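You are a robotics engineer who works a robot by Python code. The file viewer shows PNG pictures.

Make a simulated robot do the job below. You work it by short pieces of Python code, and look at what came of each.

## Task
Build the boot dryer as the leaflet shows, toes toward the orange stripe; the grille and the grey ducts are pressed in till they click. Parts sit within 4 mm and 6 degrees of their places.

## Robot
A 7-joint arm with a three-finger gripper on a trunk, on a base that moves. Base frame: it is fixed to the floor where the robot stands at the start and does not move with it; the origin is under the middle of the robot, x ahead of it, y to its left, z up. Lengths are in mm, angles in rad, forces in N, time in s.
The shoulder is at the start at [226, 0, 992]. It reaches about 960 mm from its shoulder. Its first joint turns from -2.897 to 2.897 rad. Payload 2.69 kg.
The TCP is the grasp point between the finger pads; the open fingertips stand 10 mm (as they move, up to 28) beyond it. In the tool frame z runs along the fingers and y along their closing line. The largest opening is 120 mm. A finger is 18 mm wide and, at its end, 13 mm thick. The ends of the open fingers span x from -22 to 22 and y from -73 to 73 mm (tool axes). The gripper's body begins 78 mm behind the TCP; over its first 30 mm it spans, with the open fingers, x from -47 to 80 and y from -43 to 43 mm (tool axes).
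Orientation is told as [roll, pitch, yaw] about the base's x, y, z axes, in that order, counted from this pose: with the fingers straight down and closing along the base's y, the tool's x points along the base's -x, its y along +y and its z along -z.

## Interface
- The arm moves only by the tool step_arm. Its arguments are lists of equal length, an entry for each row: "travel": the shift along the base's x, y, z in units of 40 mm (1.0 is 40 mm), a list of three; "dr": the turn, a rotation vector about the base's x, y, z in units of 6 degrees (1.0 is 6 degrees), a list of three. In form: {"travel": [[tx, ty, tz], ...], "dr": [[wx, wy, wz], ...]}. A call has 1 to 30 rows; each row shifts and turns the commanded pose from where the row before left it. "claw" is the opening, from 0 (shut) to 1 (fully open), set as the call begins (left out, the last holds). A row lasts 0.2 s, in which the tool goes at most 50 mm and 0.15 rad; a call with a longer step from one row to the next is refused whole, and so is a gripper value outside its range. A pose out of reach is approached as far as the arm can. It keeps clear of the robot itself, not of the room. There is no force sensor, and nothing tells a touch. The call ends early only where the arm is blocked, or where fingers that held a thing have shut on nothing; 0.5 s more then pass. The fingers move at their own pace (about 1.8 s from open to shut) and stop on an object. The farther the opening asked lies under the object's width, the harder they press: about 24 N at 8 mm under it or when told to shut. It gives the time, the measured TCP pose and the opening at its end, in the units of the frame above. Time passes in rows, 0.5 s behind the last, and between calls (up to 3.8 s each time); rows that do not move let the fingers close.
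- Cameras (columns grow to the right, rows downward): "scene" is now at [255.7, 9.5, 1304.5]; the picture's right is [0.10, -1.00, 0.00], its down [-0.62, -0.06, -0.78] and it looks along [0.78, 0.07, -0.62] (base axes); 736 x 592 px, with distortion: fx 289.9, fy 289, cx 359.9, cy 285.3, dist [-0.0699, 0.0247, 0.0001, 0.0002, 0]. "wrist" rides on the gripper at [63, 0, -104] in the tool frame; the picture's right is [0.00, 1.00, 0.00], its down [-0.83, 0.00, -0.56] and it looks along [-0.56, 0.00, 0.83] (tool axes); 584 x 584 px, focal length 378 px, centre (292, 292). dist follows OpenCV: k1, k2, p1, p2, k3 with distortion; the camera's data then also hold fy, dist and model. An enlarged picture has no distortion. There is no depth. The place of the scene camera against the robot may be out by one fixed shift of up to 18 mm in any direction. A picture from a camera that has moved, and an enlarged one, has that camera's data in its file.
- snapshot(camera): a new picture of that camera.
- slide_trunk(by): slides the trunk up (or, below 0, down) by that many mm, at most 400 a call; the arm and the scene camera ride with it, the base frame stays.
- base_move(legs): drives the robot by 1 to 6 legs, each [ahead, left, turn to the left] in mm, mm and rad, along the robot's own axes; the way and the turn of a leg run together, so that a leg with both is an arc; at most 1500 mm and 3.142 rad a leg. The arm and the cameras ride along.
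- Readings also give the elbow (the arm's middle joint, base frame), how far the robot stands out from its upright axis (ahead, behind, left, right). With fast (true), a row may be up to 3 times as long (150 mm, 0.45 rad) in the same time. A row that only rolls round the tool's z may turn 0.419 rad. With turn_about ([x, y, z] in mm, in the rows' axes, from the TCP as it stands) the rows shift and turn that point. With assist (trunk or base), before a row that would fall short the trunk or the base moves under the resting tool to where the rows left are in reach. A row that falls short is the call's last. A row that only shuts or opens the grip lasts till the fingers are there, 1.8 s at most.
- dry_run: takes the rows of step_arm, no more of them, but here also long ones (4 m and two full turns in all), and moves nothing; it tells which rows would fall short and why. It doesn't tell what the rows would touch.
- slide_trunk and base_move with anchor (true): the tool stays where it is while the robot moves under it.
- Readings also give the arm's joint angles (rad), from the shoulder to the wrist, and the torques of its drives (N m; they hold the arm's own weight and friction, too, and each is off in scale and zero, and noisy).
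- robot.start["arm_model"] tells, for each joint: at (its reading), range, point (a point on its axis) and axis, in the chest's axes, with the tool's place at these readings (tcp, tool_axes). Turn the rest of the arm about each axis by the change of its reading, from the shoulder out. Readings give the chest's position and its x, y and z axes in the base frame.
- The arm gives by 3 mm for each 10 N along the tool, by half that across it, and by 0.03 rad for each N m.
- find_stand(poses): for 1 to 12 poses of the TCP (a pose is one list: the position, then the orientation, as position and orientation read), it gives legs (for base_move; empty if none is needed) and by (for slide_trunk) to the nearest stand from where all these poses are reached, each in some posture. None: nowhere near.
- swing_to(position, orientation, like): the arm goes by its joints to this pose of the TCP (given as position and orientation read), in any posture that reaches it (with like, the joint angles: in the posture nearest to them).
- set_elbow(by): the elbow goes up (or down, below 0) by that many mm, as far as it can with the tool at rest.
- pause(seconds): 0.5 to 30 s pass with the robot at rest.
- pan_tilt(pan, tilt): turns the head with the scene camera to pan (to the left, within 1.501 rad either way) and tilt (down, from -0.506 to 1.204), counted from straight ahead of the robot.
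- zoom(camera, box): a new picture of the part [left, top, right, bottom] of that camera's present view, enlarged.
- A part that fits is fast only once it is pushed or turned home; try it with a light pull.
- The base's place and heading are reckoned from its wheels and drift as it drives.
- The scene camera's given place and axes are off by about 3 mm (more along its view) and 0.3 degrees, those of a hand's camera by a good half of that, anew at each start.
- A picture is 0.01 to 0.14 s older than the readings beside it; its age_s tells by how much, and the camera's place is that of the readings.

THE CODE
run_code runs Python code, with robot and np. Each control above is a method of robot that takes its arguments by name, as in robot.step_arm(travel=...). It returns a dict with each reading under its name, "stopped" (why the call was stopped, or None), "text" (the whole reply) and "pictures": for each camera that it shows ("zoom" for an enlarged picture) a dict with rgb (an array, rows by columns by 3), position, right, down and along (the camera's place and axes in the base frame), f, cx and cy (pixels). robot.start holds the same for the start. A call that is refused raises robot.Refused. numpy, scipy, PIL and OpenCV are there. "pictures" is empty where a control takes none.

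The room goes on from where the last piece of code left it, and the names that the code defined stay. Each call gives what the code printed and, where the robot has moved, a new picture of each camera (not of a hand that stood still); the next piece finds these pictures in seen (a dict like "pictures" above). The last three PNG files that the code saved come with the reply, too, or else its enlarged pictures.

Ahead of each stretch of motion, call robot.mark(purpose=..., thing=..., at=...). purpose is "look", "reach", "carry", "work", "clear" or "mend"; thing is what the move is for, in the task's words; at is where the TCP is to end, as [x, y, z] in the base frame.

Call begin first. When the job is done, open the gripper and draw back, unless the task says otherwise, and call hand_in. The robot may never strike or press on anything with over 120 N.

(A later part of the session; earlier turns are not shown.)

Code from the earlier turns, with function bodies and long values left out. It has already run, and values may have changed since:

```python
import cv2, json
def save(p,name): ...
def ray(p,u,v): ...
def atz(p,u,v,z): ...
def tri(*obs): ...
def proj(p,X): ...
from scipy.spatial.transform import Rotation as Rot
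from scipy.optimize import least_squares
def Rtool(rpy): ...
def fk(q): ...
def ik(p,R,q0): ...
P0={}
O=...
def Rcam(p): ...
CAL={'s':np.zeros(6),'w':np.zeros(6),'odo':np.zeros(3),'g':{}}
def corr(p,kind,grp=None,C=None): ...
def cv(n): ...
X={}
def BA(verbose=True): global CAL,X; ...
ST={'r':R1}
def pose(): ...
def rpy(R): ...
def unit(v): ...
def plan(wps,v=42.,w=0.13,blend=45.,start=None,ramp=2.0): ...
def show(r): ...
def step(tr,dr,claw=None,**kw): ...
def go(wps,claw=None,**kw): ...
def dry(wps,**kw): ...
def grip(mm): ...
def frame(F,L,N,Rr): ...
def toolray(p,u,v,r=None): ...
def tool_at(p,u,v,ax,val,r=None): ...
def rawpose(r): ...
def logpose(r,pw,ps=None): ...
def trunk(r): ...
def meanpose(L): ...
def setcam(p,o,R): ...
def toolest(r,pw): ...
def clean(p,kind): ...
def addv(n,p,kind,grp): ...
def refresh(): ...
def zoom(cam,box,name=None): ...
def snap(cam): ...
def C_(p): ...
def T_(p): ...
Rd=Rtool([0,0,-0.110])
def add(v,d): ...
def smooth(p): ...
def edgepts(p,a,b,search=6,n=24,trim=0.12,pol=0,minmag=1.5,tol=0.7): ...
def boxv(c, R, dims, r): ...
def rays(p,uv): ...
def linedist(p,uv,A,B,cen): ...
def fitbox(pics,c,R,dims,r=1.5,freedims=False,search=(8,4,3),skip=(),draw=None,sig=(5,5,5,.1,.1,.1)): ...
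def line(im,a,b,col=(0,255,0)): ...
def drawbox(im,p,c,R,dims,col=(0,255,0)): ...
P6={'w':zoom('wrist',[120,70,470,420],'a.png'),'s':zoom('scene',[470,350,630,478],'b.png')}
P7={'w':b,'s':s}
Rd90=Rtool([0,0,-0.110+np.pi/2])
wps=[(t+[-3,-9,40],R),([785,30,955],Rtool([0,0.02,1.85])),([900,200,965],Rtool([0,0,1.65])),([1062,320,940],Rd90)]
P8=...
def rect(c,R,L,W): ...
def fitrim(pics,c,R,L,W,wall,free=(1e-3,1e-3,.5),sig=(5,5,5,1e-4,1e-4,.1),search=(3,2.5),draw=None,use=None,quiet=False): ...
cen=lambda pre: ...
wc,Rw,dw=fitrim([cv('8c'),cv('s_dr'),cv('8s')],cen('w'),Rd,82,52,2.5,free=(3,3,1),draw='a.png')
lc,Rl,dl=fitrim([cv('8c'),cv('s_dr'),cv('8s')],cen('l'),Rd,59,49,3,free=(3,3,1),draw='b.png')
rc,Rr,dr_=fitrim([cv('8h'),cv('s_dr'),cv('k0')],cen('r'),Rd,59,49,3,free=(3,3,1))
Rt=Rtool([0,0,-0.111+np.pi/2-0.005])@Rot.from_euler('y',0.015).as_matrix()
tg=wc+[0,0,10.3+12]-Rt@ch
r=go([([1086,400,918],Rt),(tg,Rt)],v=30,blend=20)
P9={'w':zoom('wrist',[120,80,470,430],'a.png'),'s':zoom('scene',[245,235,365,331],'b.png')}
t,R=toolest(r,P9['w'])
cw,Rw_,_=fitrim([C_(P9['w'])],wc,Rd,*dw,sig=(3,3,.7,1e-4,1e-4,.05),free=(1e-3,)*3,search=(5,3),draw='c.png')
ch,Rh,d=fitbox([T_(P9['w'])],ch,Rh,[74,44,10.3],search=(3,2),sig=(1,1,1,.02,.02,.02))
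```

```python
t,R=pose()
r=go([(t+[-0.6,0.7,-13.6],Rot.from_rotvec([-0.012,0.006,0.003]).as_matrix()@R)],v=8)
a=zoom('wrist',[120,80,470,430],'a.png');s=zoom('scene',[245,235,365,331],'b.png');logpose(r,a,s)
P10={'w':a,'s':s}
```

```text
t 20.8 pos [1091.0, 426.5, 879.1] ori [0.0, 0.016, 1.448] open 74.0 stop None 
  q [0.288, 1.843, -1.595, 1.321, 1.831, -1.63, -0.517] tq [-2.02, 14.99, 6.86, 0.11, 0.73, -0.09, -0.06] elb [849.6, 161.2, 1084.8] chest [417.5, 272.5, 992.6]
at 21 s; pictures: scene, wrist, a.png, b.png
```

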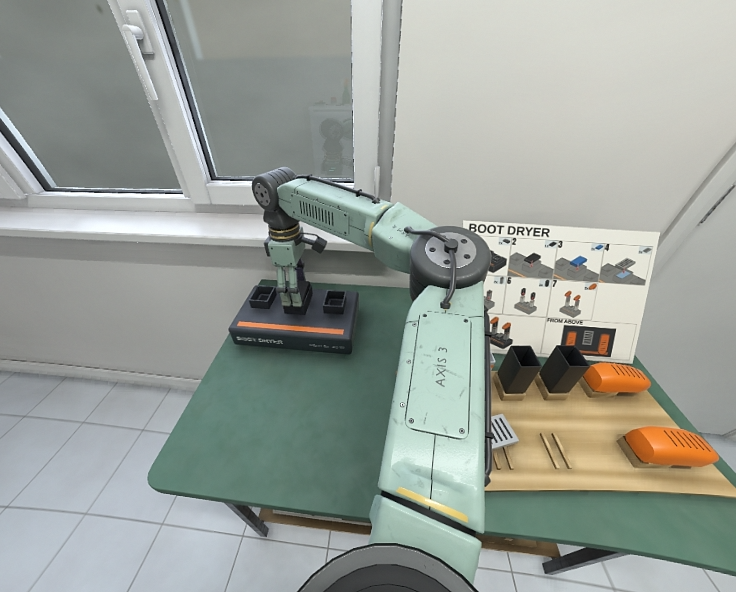

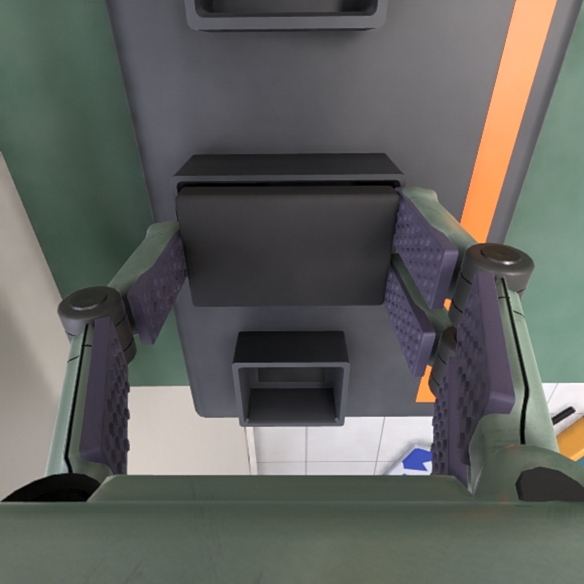

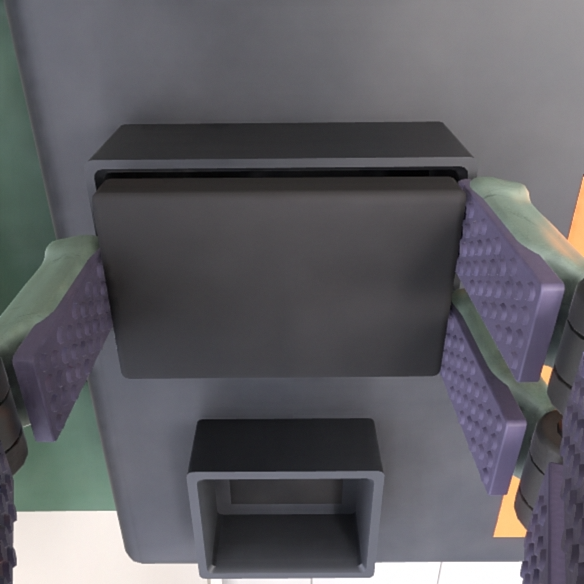

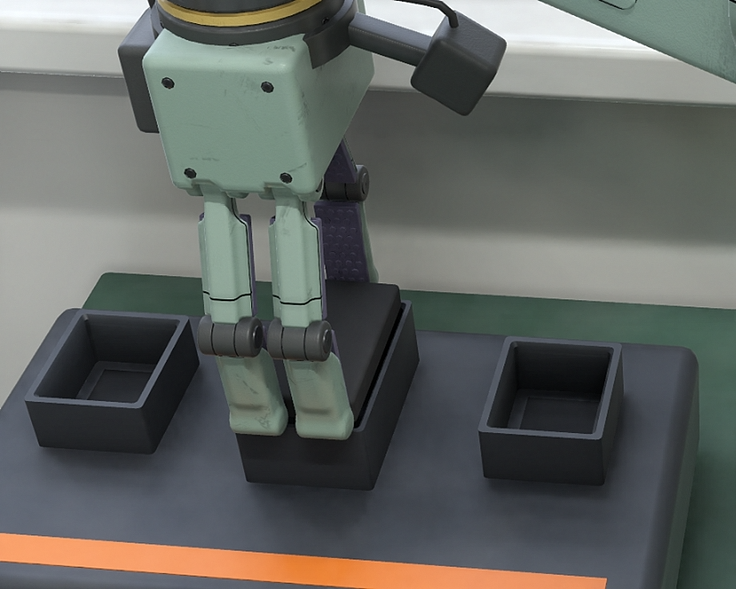

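```python
z1=zoom('wrist',[160,140,260,240]);z2=zoom('wrist',[340,140,440,240])
def gam(p,g=.6): return (255*(np.asarray(p['rgb'])/255.)**g).astype(np.uint8)
save(np.concatenate([gam(z1),gam(z2)],1),'a.png')
z3=zoom('scene',[270,272,325,316]);save(gam(z3),'b.png')
t,R=toolest(r,z1);print(t,rpy(R))
for P in (P9,P10):
    t,R=toolest(P['w']['r'],P['w'])
    cl,Rl_,_=fitrim([C_(P['w'])],lc,Rd,*dl,sig=(5,5,5,1e-4,1e-4,.05),free=(1e-3,)*3,search=(5,3));print(cl,rpy(Rl_),'in tool',R.T@(cl-t))
    cl,Rl_,d=fitrim([C_(P['w']),C_(P['s'])],lc,Rd,*dl,sig=(5,5,5,1e-4,1e-4,.05),free=(2,2,1),search=(5,3));print(cl,rpy(Rl_),d)
for z in (23,24,25,26,27):
    A,B=atz(T_(P10['w']),86.5,166,z),atz(T_(P10['w']),477.5,164,z);E=atz(T_(P10['w']),283,158.5,z);I=atz(T_(P10['w']),283,168.5,z);print(z,A,B,B[1]-A[1],E[0],I[0])
```

```text
[1090.911  426.378  878.929] [-0.001  0.016  1.448]
  edges [(0, 0, 0, 24, 0.07), (0, 0, 1, 24, -0.0), (0, 0, 2, 21, 0.05), (0, 0, 3, 24, -0.1), (0, 1, 0, 24, -0.0), (0, 1, 1, 24, -0.12), (0, 1, 2, 24, 0.02), (0, 1, 3, 24, -0.03)]
[1101.978  517.068  846.806] [-0.   -0.   -0.11] in tool [-91.627   1.198  41.586]
  edges [(0, 0, 0, 23, -0.04), (0, 0, 1, 24, -0.51), (0, 0, 2, 23, 0.12), (0, 0, 3, 24, 0.44), (0, 1, 0, 24, -0.07), (0, 1, 1, 24, -0.6), (0, 1, 2, 24, 0.14), (0, 1, 3, 24, 0.54), (1, 0, 0, 24, 0.07), (1, 0, 1, 24, 0.43), (1, 0, 2, 24, -0.17), (1, 0, 3, 24, -0.35), (1, 1, 0, 24, 0.1), (1, 1, 1, 24, 0.39), (1, 1, 2, 24, -0.24), (1, 1, 3, 24, -0.29)]
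[1101.908  517.245  845.92 ] [ 0.     0.    -0.109] [59.077 48.924  2.936]
  edges [(0, 0, 0, 24, 0.07), (0, 0, 1, 24, 0.01), (0, 0, 2, 22, 0.06), (0, 0, 3, 24, -0.02), (0, 1, 0, 24, -0.02), (0, 1, 1, 24, -0.11), (0, 1, 2, 24, 0.0), (0, 1, 3, 24, -0.09)]
[1100.803  516.947  846.978] [-0.    -0.    -0.112] in tool [-91.613   1.313  30.444]
  edges [(0, 0, 0, 23, -0.01), (0, 0, 1, 24, -0.22), (0, 0, 2, 21, 0.05), (0, 0, 3, 24, 0.08), (0, 1, 0, 24, -0.03), (0, 1, 1, 24, -0.3), (0, 1, 2, 24, 0.06), (0, 1, 3, 24, 0.05), (1, 0, 0, 17, 0.09), (1, 0, 1, 24, 0.23), (1, 0, 2, 9, -1.67), (1, 0, 3, 24, -0.08), (1, 1, 1, 24, 0.18), (1, 1, 3, 24, -0.03)]
[1100.531  515.108  848.412] [-0.     0.    -0.111] [58.152 48.446  2.899]
23 [ 25.421 -39.097  23.   ] [26.008 40.044 23.   ] 79.14146609773479 27.02655802897292 25.002504307558425
24 [ 25.109 -39.416  24.   ] [25.701 40.348 24.   ] 79.76383961867371 26.727844552221825 24.68787354365965
25 [ 24.798 -39.735  25.   ] [25.395 40.652 25.   ] 80.38621313961264 26.429131075470742 24.37324277976088
26 [ 24.486 -40.053  26.   ] [25.088 40.955 26.   ] 81.00858666055154 26.130417598719646 24.058612015862103
27 [ 24.175 -40.372  27.   ] [24.781 41.259 27.   ] 81.63096018149045 25.831704121968563 23.74398125196334
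at 21 s; pictures: a.png, b.png
```

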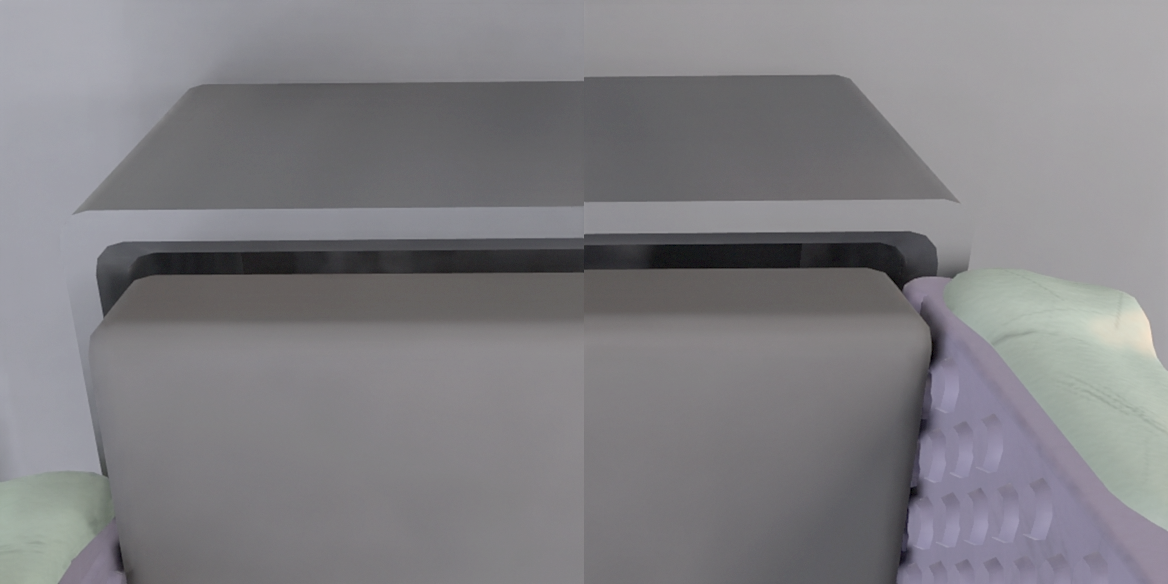

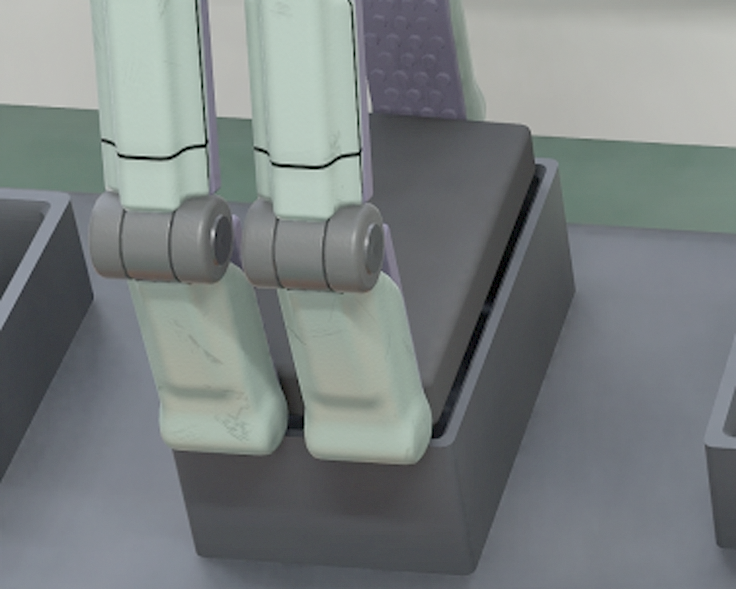

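```python
robot.mark(purpose='clear',thing='black pad',at=[1091,426,879])
r=step([[0,0.3/40,1.5/40],[0,0,0]],[[0,0,0]]*2,claw=84/120)
a=zoom('wrist',[120,80,470,430]);s=zoom('scene',[245,235,365,331]);logpose(r,a,s);save(gam(a),'a.png');save(gam(s),'b.png')
P11={'w':a,'s':s}
```

```text
t 21.5 pos [1090.9, 428.3, 874.9] ori [0.005, 0.025, 1.453] open 84.5 stop None 
  q [0.281, 1.841, -1.599, 1.318, 1.831, -1.635, -0.52] tq [0.5, 19.31, 9.88, -2.54, -0.05, 0.0, 0.0] elb [852.4, 163.4, 1089.2] chest [417.9, 272.8, 992.1]
at 21 s; pictures: scene, wrist, a.png, b.png
```

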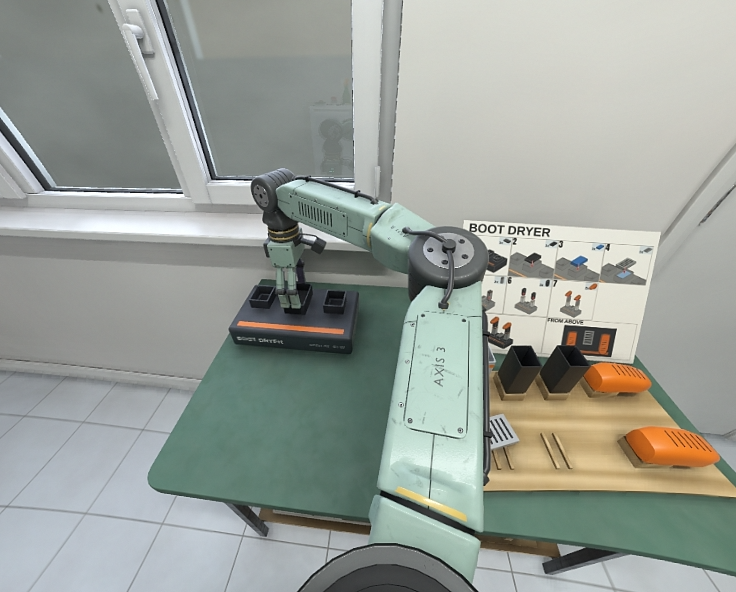

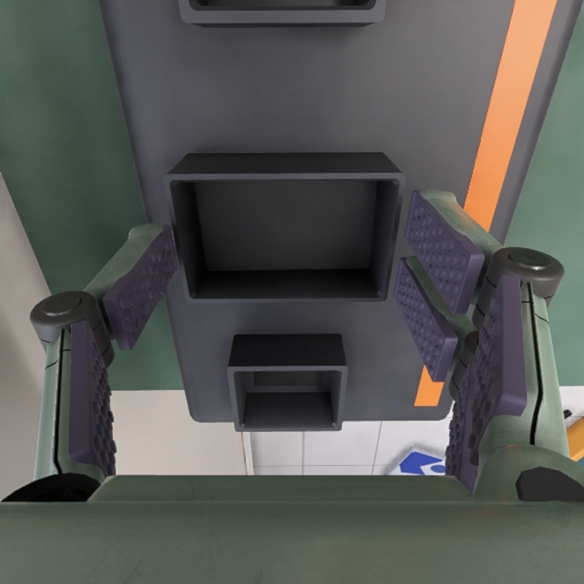

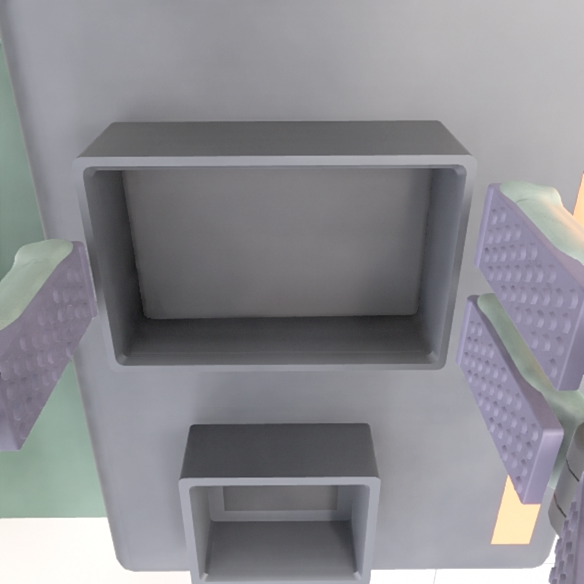

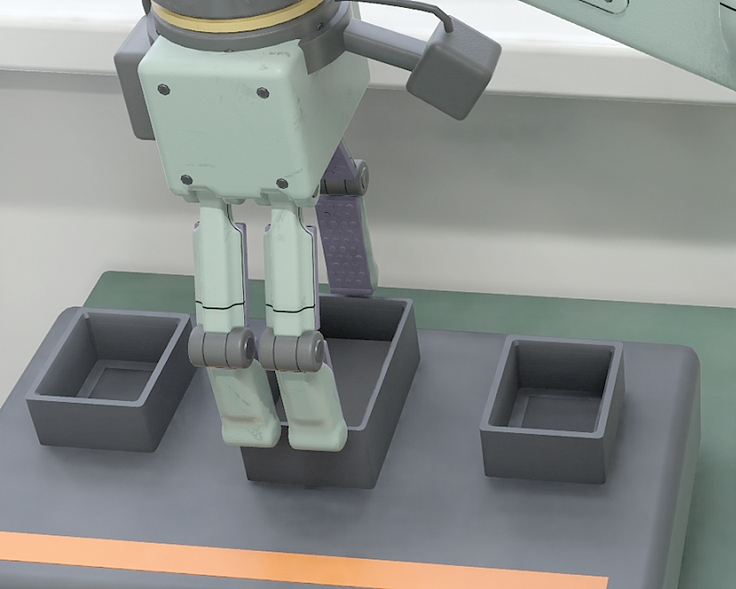

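```python
t,R=toolest(r,P11['w'])
cw,Rw_,d=fitrim([C_(P11['w'])],wc,Rd,82,52,2,sig=(3,3,3,1e-4,1e-4,.05),free=(1e-3,1,1),search=(6,3));print('well',cw,rpy(Rw_),d,R.T@(cw-t))
for z in (826,829,832,835):
    A,B=atz(C_(P11['w']),143,319,z),atz(C_(P11['w']),418,315,z);print(z,A,B,np.linalg.norm(A-B))
addv('11w',P11['w'],'w','w11');addv('9w',P9['w'],'w','w9')
add('11w',{'wFR':(73.5,156.5),'wNR':(478,154.5),'wNL':(445,369),'wFL':(111,370),'lFR':(177,478.5),'lNR':(382,476.5),'strFL':(491,544),'strNL':(530.5,543.5)})
add('9w',{'lFR':(190,446.5),'lNR':(380.5,446.5),'lNL':(369.5,550.5),'lFL':(204,551),'strFL':(485.5,514)})
refresh();BA(False)
for k in ['wFL','wNR','lFL','rFL','strFR','slotA_n','g1FL','rail6','trayFL']: print(k,X[k])
cb,Rb,_,_=frame(X['blFR'],X['blFL'],X['blNL'],X['blNR']);print(cb,rpy(Rb))
cb,Rb,d=fitbox([cv(n) for n in('w_bl','s_gr','5wr')],cb,Rb,[74,44,10.3]);print(cb,rpy(Rb),d,boxv(cb,Rb,d,1.5)[:,2].min()-1.5)
Rg=np.stack([np.cross(Rb[:,0],Rb[:,2]),Rb[:,0],Rb[:,2]],1);print(rpy(Rg))
t,R=pose()
wps=[(t+[0,0,45],R),([830,250,925],Rtool([0,0.06,1.75])),(cb-Rg[:,2]*90,Rg),(cb-Rg[:,2]*52,Rg)]
dry(wps,blend=[22,50,20])
```

```text
edges [(0, 0, 0, 24, 0.16), (0, 0, 1, 24, -0.08), (0, 0, 2, 22, -0.08), (0, 1, 0, 19, -0.21), (0, 1, 1, 24, 0.08), (0, 1, 2, 17, 0.1)]
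well [1090.369  425.917  852.792] [-0.     0.    -0.113] [82.    51.972  2.048] [ 1.715 -0.843 22.446]
826 [1130.896  447.948  826.   ] [1053.996  455.912  826.   ] 77.31064952555556
829 [1129.943  446.369  829.   ] [1054.532  454.179  829.   ] 75.81434594827708
832 [1128.991  444.79   832.   ] [1055.068  452.446  832.   ] 74.31804237099882
835 [1128.039  443.211  835.   ] [1055.604  450.713  835.   ] 72.82173879372034
  big 5sd g2FR [-3.089  0.104]
  big 5sz rail1 [-2.407 -0.977]
  big s_gr rail4 [2.727 1.146]
cost 100.35135475166015 s [-4.004 -7.001  0.898 -0.007 -0.008  0.003] w [ 1.105 -0.936 -1.23  -0.001 -0.001  0.001] odo [ 0.253  0.675 -0.   ]
wFL [1134.311  447.225  852.507]
wNR [1047.159  404.278  852.508]
lFL [1132.928  539.082  845.737]
rFL [1112.703  355.414  845.873]
strFR [999.406 310.317 821.267]
slotA_n [765.488   6.99  791.225]
g1FL [905.528 165.984 892.793]
rail6 [725.609 141.184 773.478]
trayFL [696.911 200.6   766.989]
[783.629 161.205 782.384] [-0.121  0.049  0.299]
  edges [(0, 5, 7, 24, 0.16), (0, 2, 6, 24, -0.0), (0, 0, 2, 24, 0.04), (0, 1, 5, 24, 0.19), (1, 0, 2, 24, 0.15), (1, 0, 4, 24, -0.0), (1, 5, 7, 24, 0.04), (1, 3, 7, 20, 0.14), (2, 1, 5, 12, 0.03), (2, 5, 7, 23, -0.03), (2, 2, 6, 23, 0.09), (2, 0, 2, 8, -0.1)]
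[783.495 161.095 782.988] [-0.115  0.036  0.302] [74.  44.  10.3] 769.132643229993
[0.036 0.115 1.877]
14 rows every row is in reach
at 21 s; pictures: scene, wrist
```

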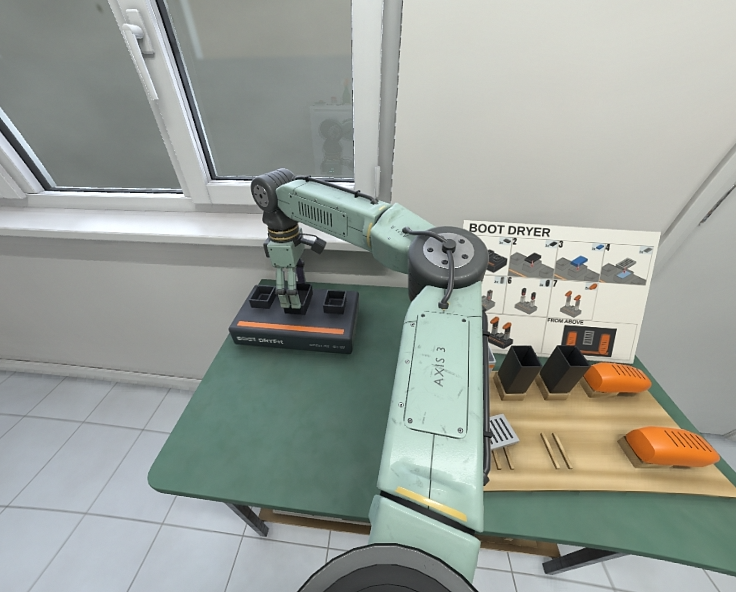

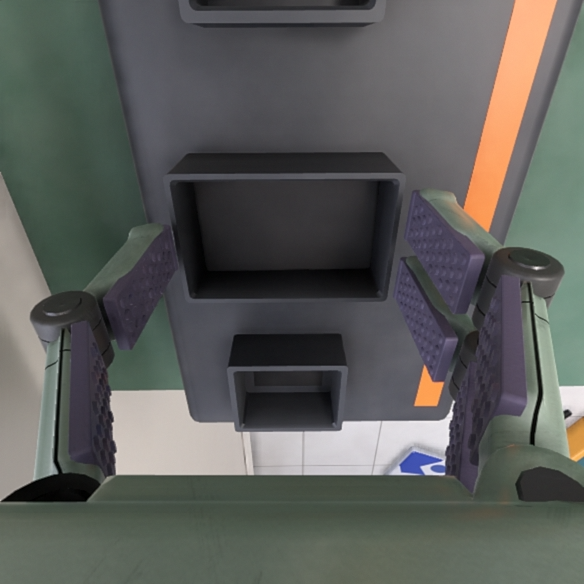

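```python
robot.mark(purpose='reach',thing='blue pad',at=(cb-Rg[:,2]*14.5).tolist())
r=go(wps,blend=[22,50,20])
P12={'w':zoom('wrist',[120,70,470,420],'a.png'),'s':zoom('scene',[370,340,530,468],'b.png')};logpose(r,P12['w'],P12['s'])
t,R=toolest(r,P12['w'])
ch,Rh,d=fitbox([T_(P12['w'])],R.T@(cb-t),R.T@Rb,[74,44,10.3],draw='a.png');print('pred',R.T@(cb-t),'in hand',ch,Rot.from_matrix(Rh).as_euler('zyx'))
```

```text
t 24.6 pos [782.6, 165.2, 836.5] ori [0.037, 0.114, 1.873] open 84.5 stop None 
  q [1.442, 1.751, -1.335, 2.522, 1.801, -1.658, -0.878] tq [0.5, 11.27, 7.26, -2.38, -0.15, -0.21, 0.06] elb [561.5, -90.4, 1064.8] chest [417.3, 273.4, 991.0]
  edges [(0, 4, 6, 24, -0.01), (0, 2, 6, 24, 0.02), (0, 0, 2, 24, -0.01), (0, 1, 5, 24, 0.02)]
pred [-0.985 -1.615 53.615] in hand [-0.647 -0.683 52.642] [ 1.566 -0.    -0.008]
at 25 s; pictures: scene, wrist, b.png, a.png
```

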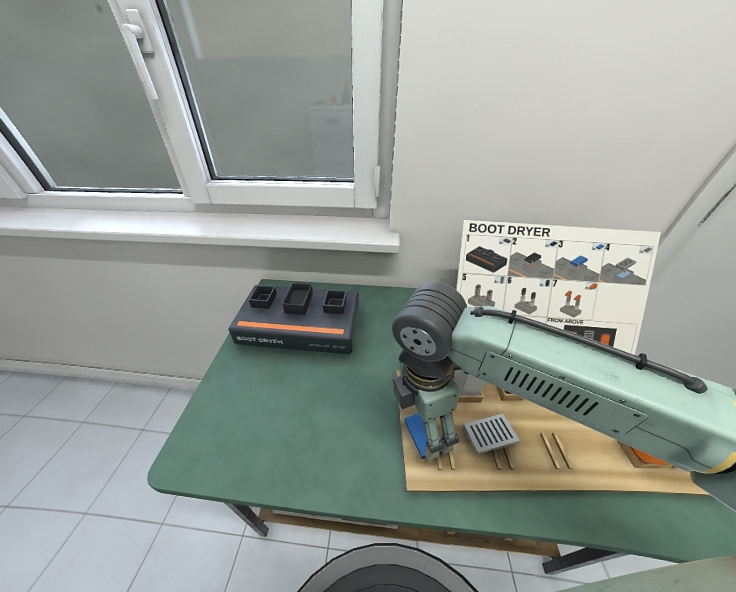

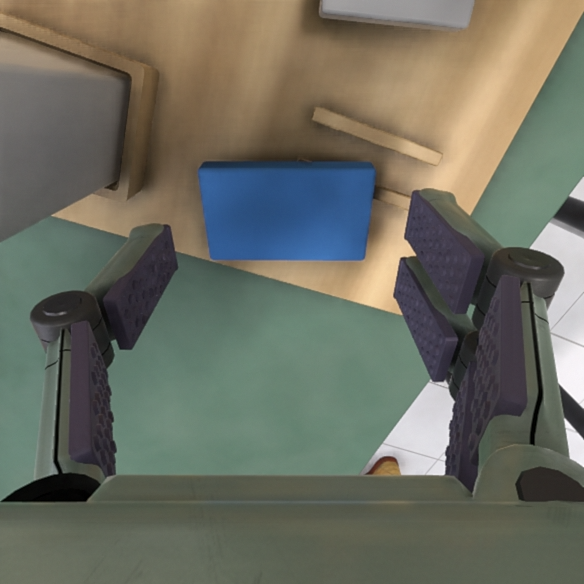

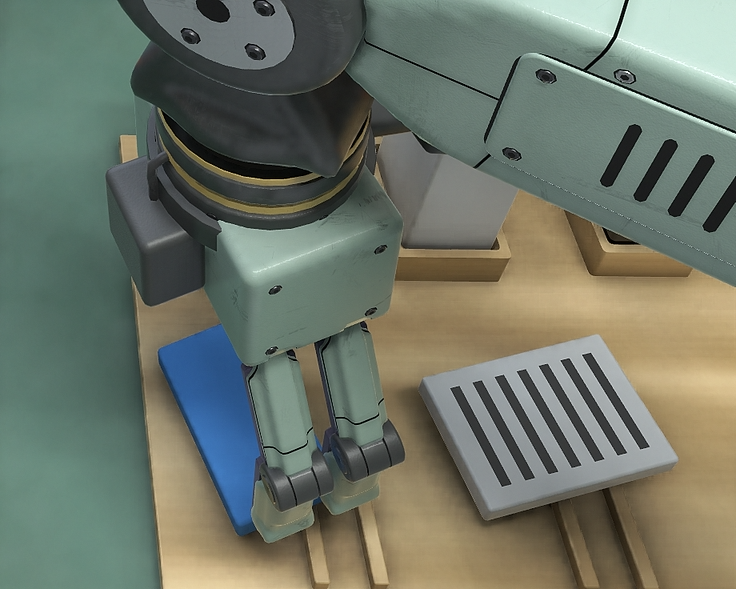

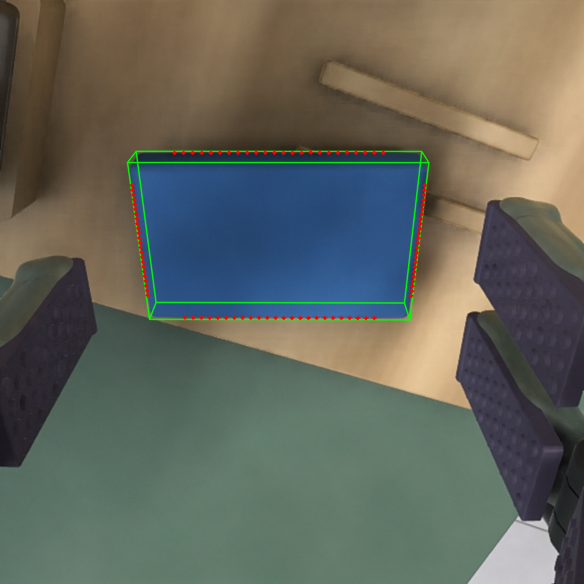

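```python
t,R=pose()
r=go([(t+R@(ch-[0.8,0,15.0]),None)],v=18)
r=grip(67)
b=zoom('wrist',[120,100,470,450]);logpose(r,b,snap('scene'))
P13={'w':b}
ch,Rh,d=fitbox([T_(b)],[0.8,0,15],Rh,[74,44,10.3],draw='c.png');print('in hand',ch,Rot.from_matrix(Rh).as_euler('zyx'))
```

```text
t 25.8 pos [783.4, 162.5, 797.7] ori [0.037, 0.116, 1.873] open 84.5 stop None 
  q [1.442, 1.703, -1.459, 2.545, 1.674, -1.625, -0.869] tq [0.56, 10.61, 7.11, -1.31, -0.2, -0.11, -0.03] elb [559.9, -91.0, 1043.5] chest [417.2, 273.4, 991.0]
t 26.8 pos [783.4, 162.4, 797.8] ori [0.037, 0.115, 1.881] open 74.3 stop None 
  q [1.443, 1.703, -1.459, 2.545, 1.672, -1.625, -0.878] tq [-0.17, 11.32, 7.04, -1.76, -0.14, -0.12, 0.07] elb [557.5, -94.3, 1042.0] chest [417.2, 273.4, 991.0]
  edges [(0, 4, 6, 16, -0.01), (0, 2, 6, 24, 0.01), (0, 0, 2, 17, -0.01), (0, 1, 5, 24, 0.01)]
in hand [ 0.448 -0.167 14.358] [ 1.572 -0.013 -0.025]
at 27 s; pictures: scene, wrist, c.png
```

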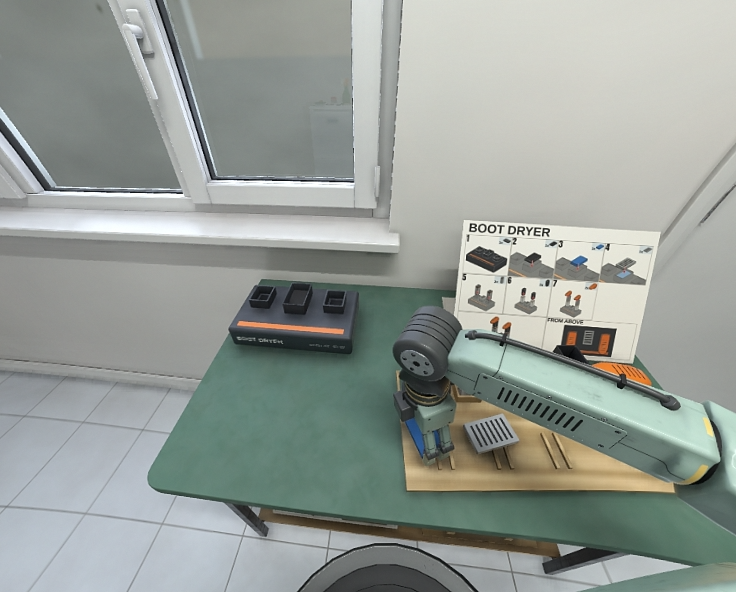

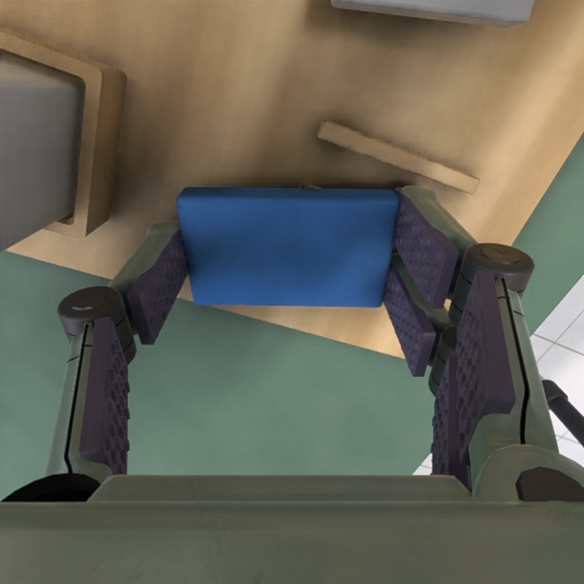

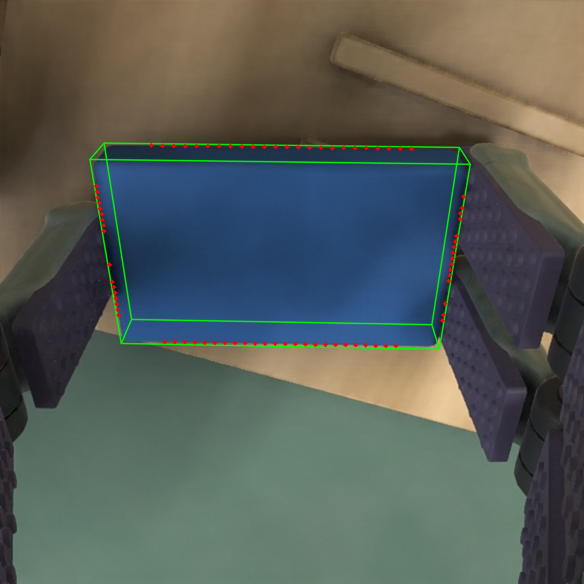

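```python
wc=np.array([1090.7,425.9,852.9]);DY=-0.111;Rd=Rtool([0,0,DY])
Rt=Rtool([0,0,DY+np.pi/2])@Rot.from_euler('yx',[0.008,0.012]).as_matrix()
tg=wc+[0,0,10.3+10]-Rt@ch
t,R=pose()
wps=[(t+[0,6,55],R),([850,280,915],Rtool([0,0.03,1.65])),([1075,415,925],Rt),(tg,Rt)]
robot.mark(purpose='carry',thing='blue pad',at=(tg-[0,0,10]).tolist())
r=go(wps,blend=[25,60,20],v=38)
def hover_well(dims,ch,Rh):
    r=ST['r'];P={'w':zoom('wrist',[120,90,470,440],'a.png'),'s':zoom('scene',[245,235,365,331],'b.png')};logpose(r,P['w'],P['s'])
    t,R=toolest(r,P['w']);print('est',t,rpy(R))
    cl,Rl_,_=fitrim([C_(P['w'])],[1101.2,517,846.3],Rd,59,49,3,sig=(3,3,1,1e-4,1e-4,.05),free=(1e-3,)*3,search=(5,3),quiet=True);print('left socket',cl,rpy(Rl_),'-> well',cl-[10.4,91.1,-6.6])
    cw,Rw_,_=fitrim([C_(P['w'])],wc,Rd,82,52,2,sig=(3,3,.7,1e-4,1e-4,.05),free=(1e-3,)*3,search=(5,3),draw='c.png',quiet=True);print('well',cw,rpy(Rw_))
    ch,Rh,d=fitbox([T_(P['w'])],ch,Rh,dims,search=(5,2),sig=(1,1,1,.02,.02,.02));print('pad in tool',ch,'world',t+R@(ch+Rh[:,2]*dims[2]),rpy(R@Rh))
    return P,ch,Rh
P14,ch,Rh=hover_well([74,44,10.3],ch,Rh);print(tg)
```

```text
t 30.2 pos [1091.2, 427.1, 887.8] ori [-0.016, 0.011, 1.452] open 74.3 stop None 
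  q [0.297, 1.845, -1.566, 1.333, 1.819, -1.641, -0.511] tq [0.82, 20.39, 9.61, -2.17, -0.15, 0.1, 0.0] elb [849.6, 160.2, 1087.6] chest [417.2, 273.3, 991.3]
est [1090.496  426.898  887.265] [-0.015  0.011  1.452]
left socket [1100.984  517.011  845.862] [-0.    -0.    -0.111] -> well [1090.584  425.911  852.462]
well [1090.207  425.42   852.893] [-0.    -0.    -0.113]
  edges [(0, 4, 6, 20, -0.02), (0, 2, 6, 24, 0.03), (0, 0, 2, 20, -0.02), (0, 1, 5, 24, 0.03)]
pad in tool [ 0.573 -0.096 14.293] world [1090.616  426.216  862.682] [ 0.006  0.011 -0.12 ]
[1090.425  426.497  887.551]
at 30 s; pictures: scene, wrist, a.png, b.png, c.png
```

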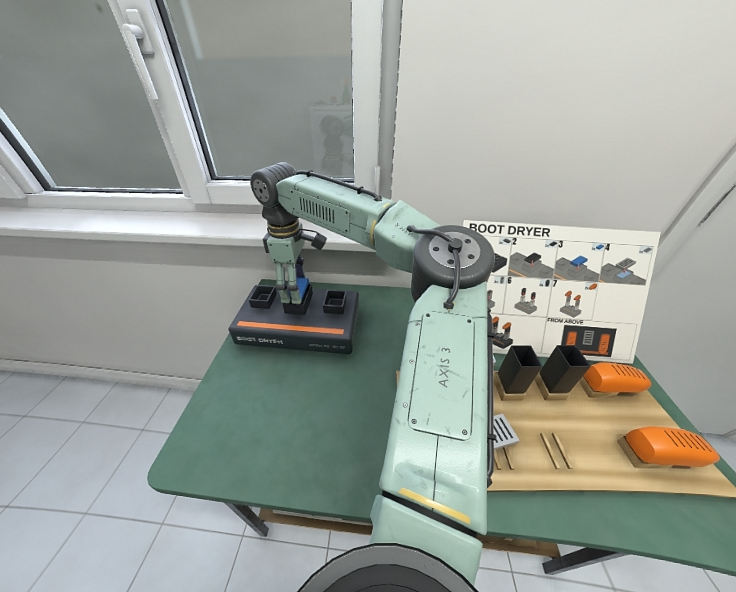

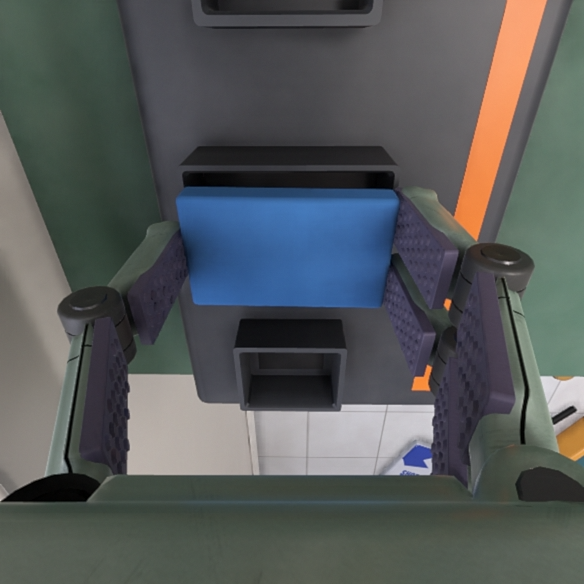

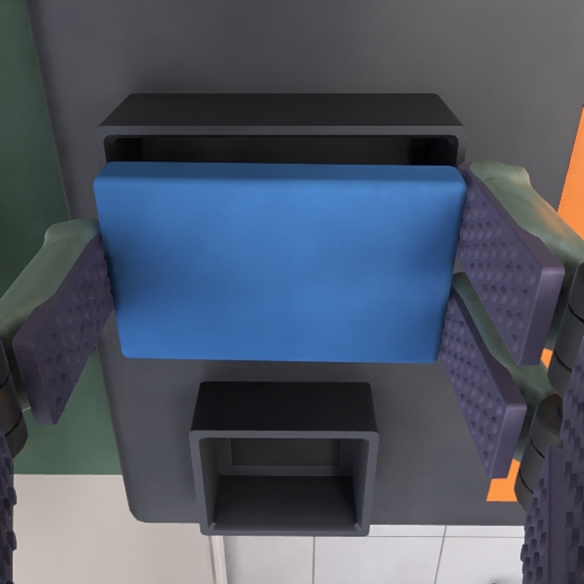

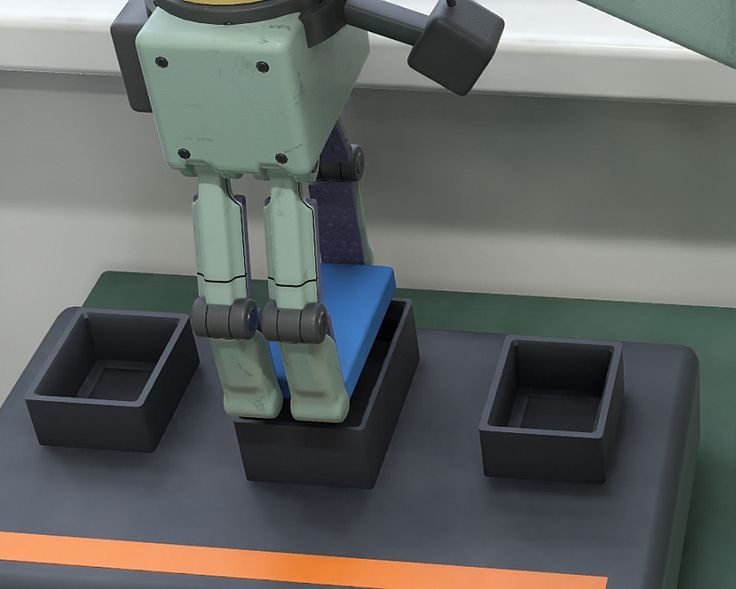

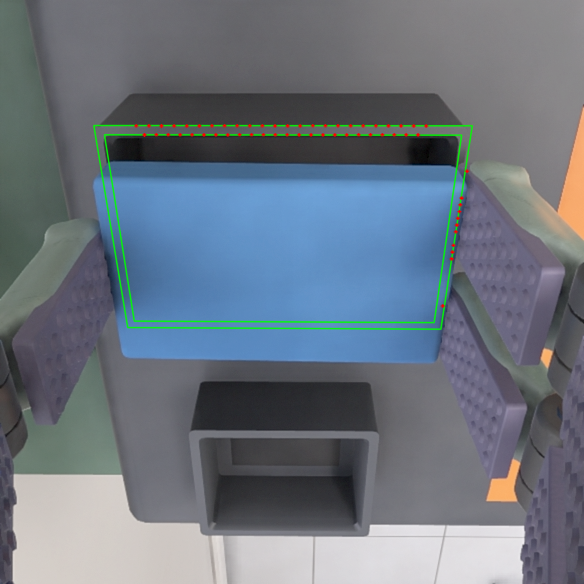

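```python
t,R=pose()
r=go([(t+[0,-0.3,-9.6],Rot.from_rotvec([0,-0.003,0.007]).as_matrix()@R)],v=8)
a=zoom('wrist',[120,80,470,430],'a.png');logpose(r,a)
robot.mark(purpose='clear',thing='blue pad',at=[1091,426,878])
r=grip(84)
P15={'w':zoom('wrist',[120,80,470,430],'b.png'),'s':zoom('scene',[245,235,365,331],'c.png')};logpose(r,P15['w'],P15['s'])
```

```text
t 31.1 pos [1092.0, 426.3, 877.9] ori [-0.014, 0.009, 1.461] open 74.3 stop None 
  q [0.297, 1.831, -1.571, 1.339, 1.806, -1.632, -0.518] tq [-0.09, 19.51, 9.69, -2.21, 0.04, -0.03, 0.03] elb [850.4, 157.5, 1083.3] chest [417.2, 273.4, 991.3]
t 31.6 pos [1091.9, 426.4, 877.8] ori [-0.014, 0.009, 1.461] open 84.5 stop None 
  q [0.297, 1.831, -1.571, 1.339, 1.806, -1.63, -0.518] tq [0.44, 20.25, 9.56, -1.7, -0.08, 0.08, 0.07] elb [850.4, 157.5, 1083.3] chest [417.2, 273.4, 991.2]
at 32 s; pictures: scene, wrist, a.png, b.png, c.png
```

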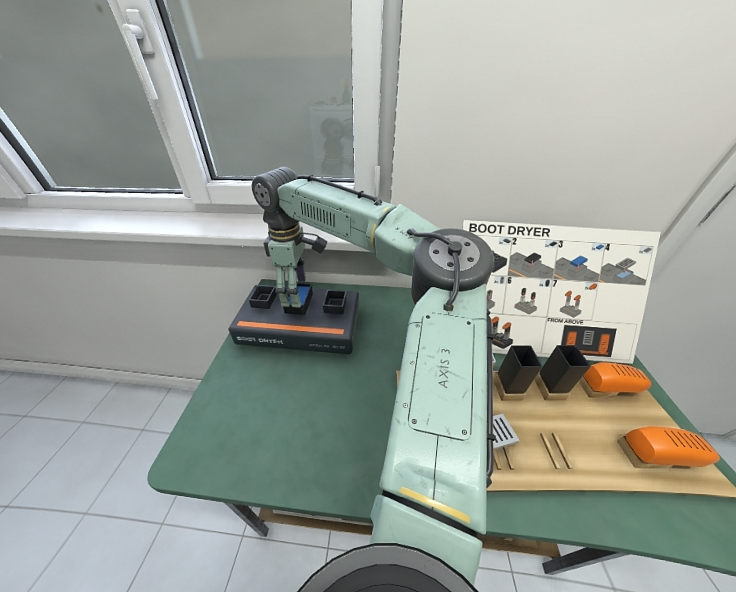

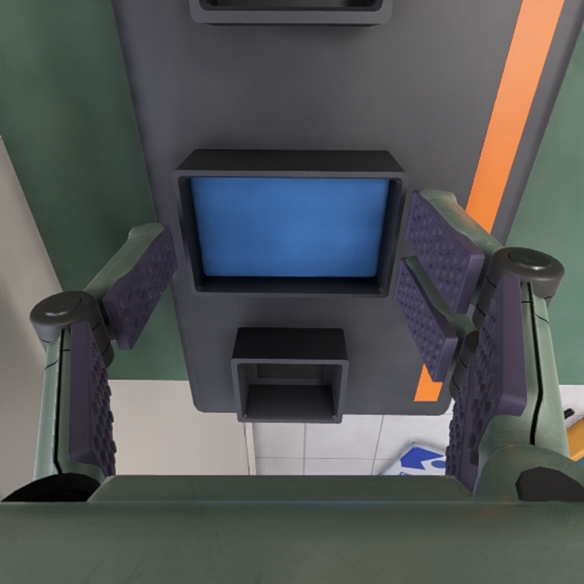

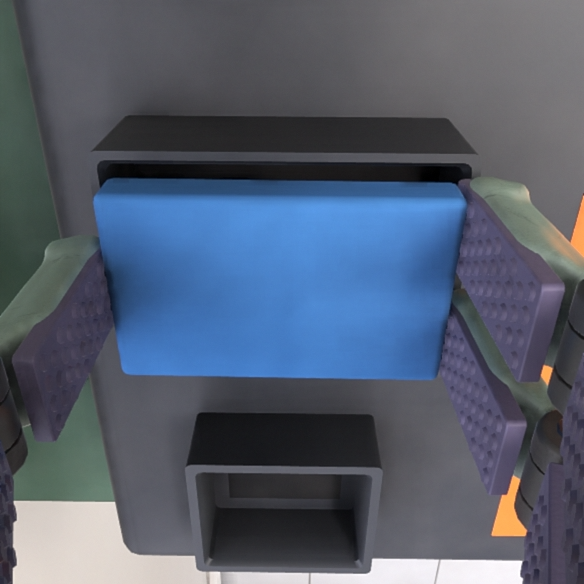

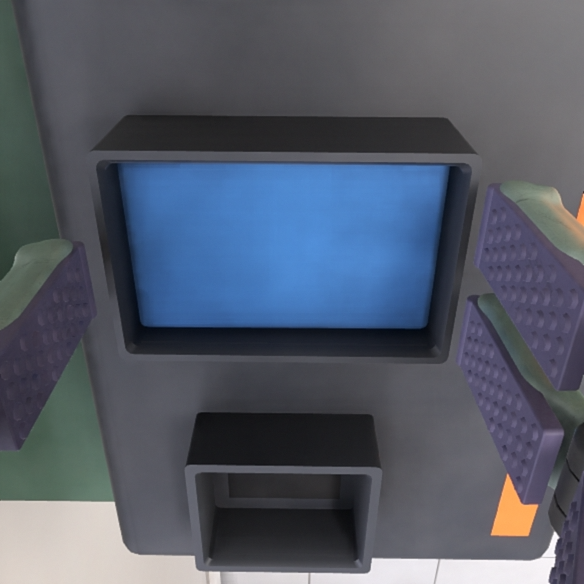

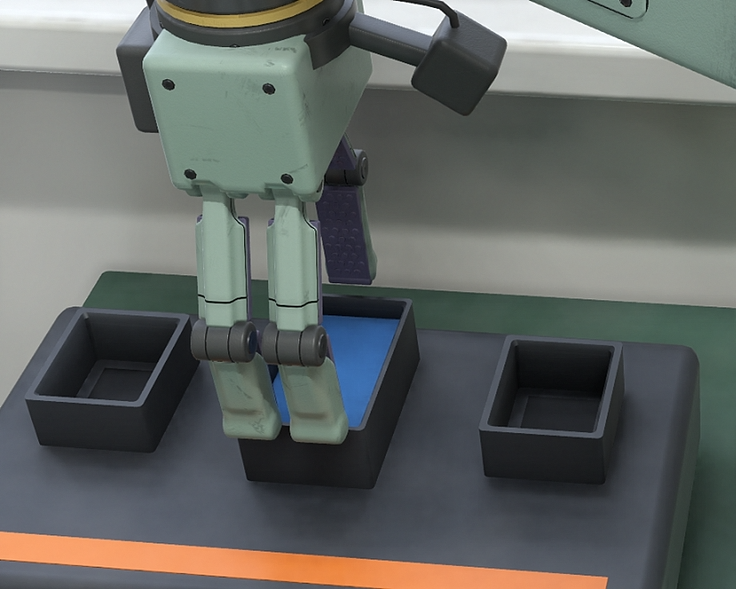

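```python
for z in (839,842,845):
    A,B=atz(C_(P15['w']),141,327,z),atz(C_(P15['w']),427,329.5,z);print(z,np.linalg.norm(A-B))
cg,Rgr,l,w=frame(X['slotB_f'],X['slotB_n'],X['slotA_n'],X['slotA_f']);print(cg,rpy(Rgr),l,w)
cg,Rgr,dg=fitbox([cv(n) for n in('w_gr','s_gr','5wg','6w')],cg,Rgr,[82,52,8],r=1.2,freedims=True,sig=(1,1,.5,.01,.01,.01),search=(5,3,2),draw='b.png');print(cg,rpy(Rgr),dg)
Rg=Rtool([0,0,rpy(Rgr)[2]-np.pi/2]);print(rpy(Rg))
t,R=pose()
wps=[(t+[0,0,45],R),([870,220,960],Rtool([0,0,0.8])),([cg[0]-5,cg[1]+15,945],Rtool([0,0,0.28])),(cg+[0,0,52],Rg)]
dry(wps,blend=[22,60,40])
robot.mark(purpose='reach',thing='grille',at=(cg+[0,0,13]).tolist())
r=go(wps,blend=[22,60,40],claw=93/120)
P16={'w':zoom('wrist',[120,70,470,420]),'s':zoom('scene',[420,380,545,480],'c.png'),'wf':snap('wrist')};logpose(r,P16['w'],P16['s'])
t,R=toolest(r,P16['w'])
ch,Rh,d=fitbox([T_(P16['w'])],R.T@(cg-t),R.T@Rgr,[82,52,dg[2]],r=1.2,draw='a.png',sig=(5,5,5,.01,.01,.05));print('pred',R.T@(cg-t),'in hand',ch,Rot.from_matrix(Rh).as_euler('zyx'))
```

```text
839 76.45713894462347
842 74.86737795782066
845 73.27761697101764
[777.203  42.328 790.959] [-0.001  0.009  1.785] 64.01977411198598 38.01518302036023
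  edges [(0, 3, 7, 9, 0.25), (0, 0, 2, 24, -0.02), (0, 0, 4, 24, -0.04), (1, 1, 3, 24, 0.03), (1, 0, 4, 11, 0.25), (1, 4, 6, 24, -0.02), (1, 3, 7, 24, -0.13), (2, 0, 4, 9, -0.27), (2, 0, 2, 22, -0.01), (3, 0, 2, 19, 0.02), (3, 0, 4, 23, 0.03), (3, 5, 7, 24, 0.02), (3, 2, 6, 24, 0.05)]
[777.461  42.486 790.635] [0.005 0.002 1.789] [81.27  51.459 10.803]
[0.    0.    0.218]
17 rows every row is in reach
t 35.4 pos [776.3, 43.9, 842.1] ori [0.003, -0.002, 0.223] open 93.2 stop None 
  q [1.777, 1.696, -1.353, 2.325, 1.813, -1.639, 0.246] tq [0.14, 11.38, 8.25, -2.27, -0.05, 0.25, 0.03] elb [439.6, -90.6, 1045.1] chest [417.1, 273.4, 991.1]
  edges [(0, 0, 2, 16, 0.07), (0, 0, 4, 24, -0.05), (0, 4, 6, 15, 0.08), (0, 3, 7, 24, -0.04)]
pred [-1.532 -1.67  51.459] in hand [-3.525 -1.23  53.705] [-1.571  0.123  0.005]
at 35 s; pictures: scene, wrist, c.png, a.png
```

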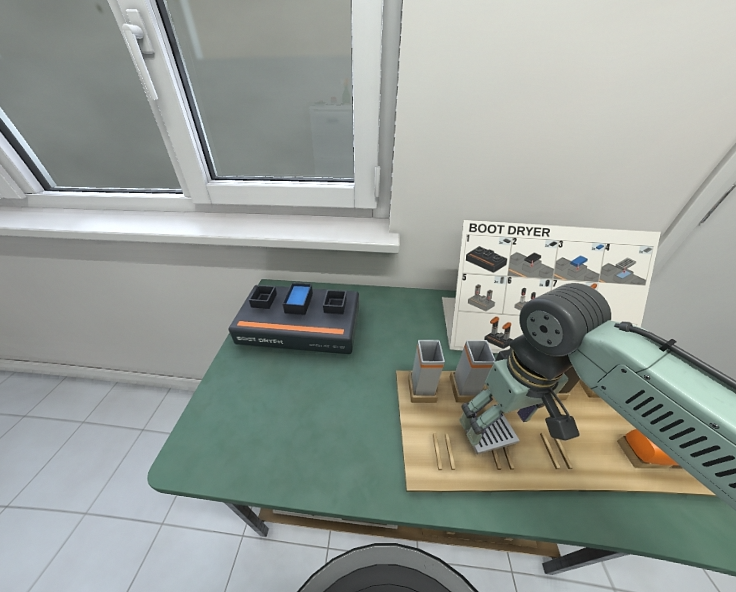

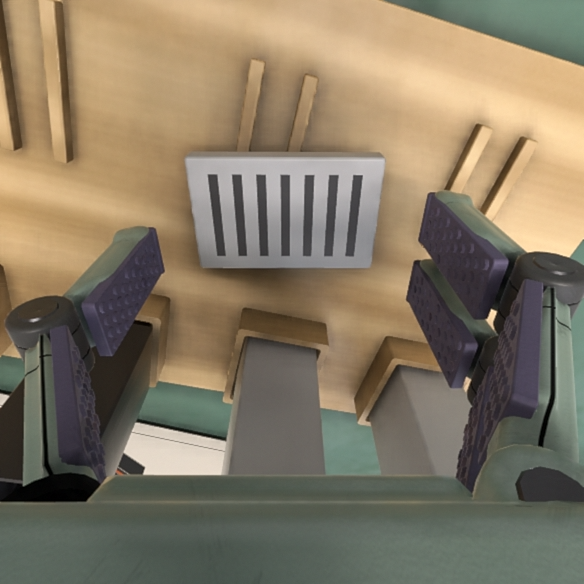

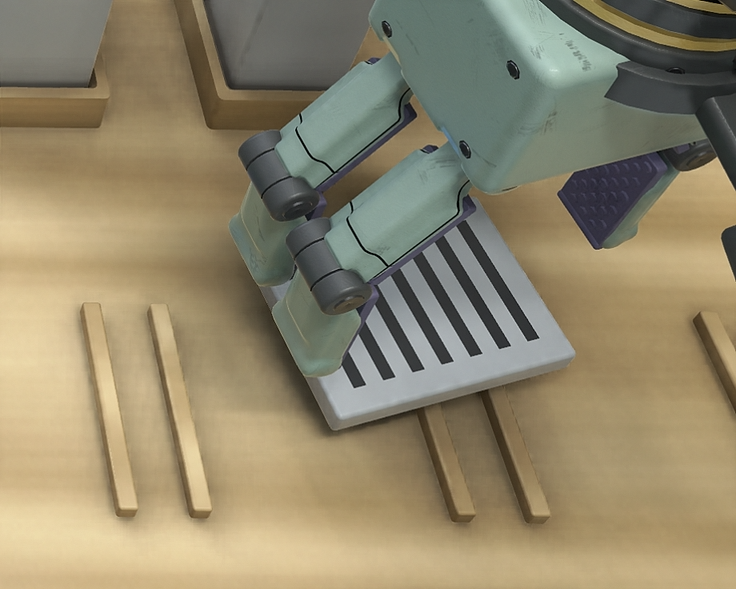

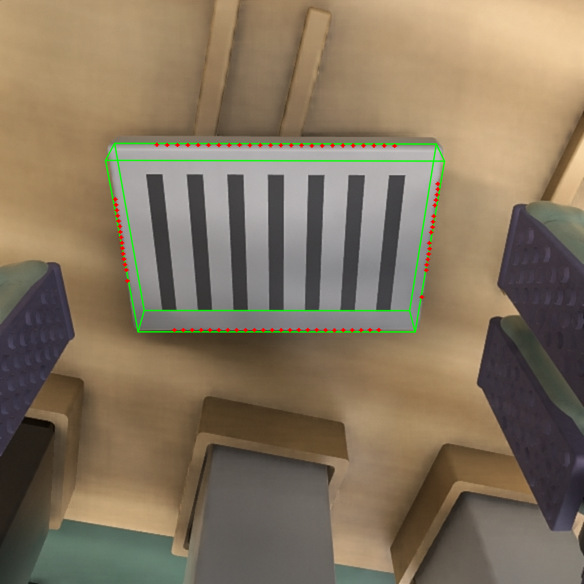

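```python
def fitslots(pics,c,R,search=(6,3),sig=(5,5,5,.1,.1,.1)):
    c0=np.array(c,float);Ra=R;x=np.zeros(7)
    def geo(x):
        R=Rot.from_rotvec(x[3:6]).as_matrix()@Ra;c=c0+x[:3]
        return c,R,[rect(c+R[:,0]*10*k,R,4+x[6],38+x[6]) for k in range(-3,4)]
    for sr in search:
        c,R,G=geo(x);E=[]
        for pi,p in enumerate(pics):
            for g,Q in enumerate(G):
                uv=proj(p,Q);cc=uv.mean(0)
                for i in range(4):
                    j=(i+1)%4;e=unit(uv[j]-uv[i]);s=np.sign(np.array([-e[1],e[0]])@(uv[i]-cc))
                    q=edgepts(p,uv[i],uv[j],sr,n=8,trim=.3 if i%2 else .15,pol=s,minmag=5)
                    if len(q):E.append((pi,g,i,j,q))
        def f(x):
            c,R,G=geo(x);return np.concatenate([linedist(pics[pi],q,G[g][i],G[g][j],G[g].mean(0))/.15 for pi,g,i,j,q in E]+[x[:6]/np.array(sig)])
        rs=least_squares(f,x,loss='soft_l1');x=rs.x
    print('  slots',len(E),'rms',np.sqrt(np.mean(rs.fun**2))*.15,x[6])
    return geo(x)[:2]
ch,Rh=fitslots([T_(P16['w'])],R.T@(cg-t),R.T@Rgr);print(ch,Rot.from_matrix(Rh).as_euler('zyx'))
print(fitslots([cv(n) for n in('w_gr','s_gr','5wg','6w')],cg,Rgr)[0])
z=zoom('wrist',[175,130,265,220]);save(gam(z,.8),'a.png')
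z2=zoom('scene',[465,425,525,473]);save(gam(z2,.8),'b.png')
im=np.ascontiguousarray(P0['ducts']['rgb']).copy();p=cv('d0')
drawbox(im,p,cg,Rgr,[82,52,8]);drawbox(im,p,cg-[0,0,8],Rgr,[74,44,9],(255,0,0))
save(np.concatenate([cv2.resize(a[345:490,185:400],None,fx=3,fy=3,interpolation=cv2.INTER_CUBIC) for a in(im,P0['ducts']['rgb'])],1),'c.png')
```

```text
slots 28 rms 0.02781649605070325 -0.0005608015798059091
[-0.501 -1.172 51.85 ] [-1.568 -0.001  0.006]
  slots 105 rms 0.15482232808338436 0.022851918091730726
[777.358  42.329 790.634]
at 35 s; pictures: a.png, b.png, c.png
```

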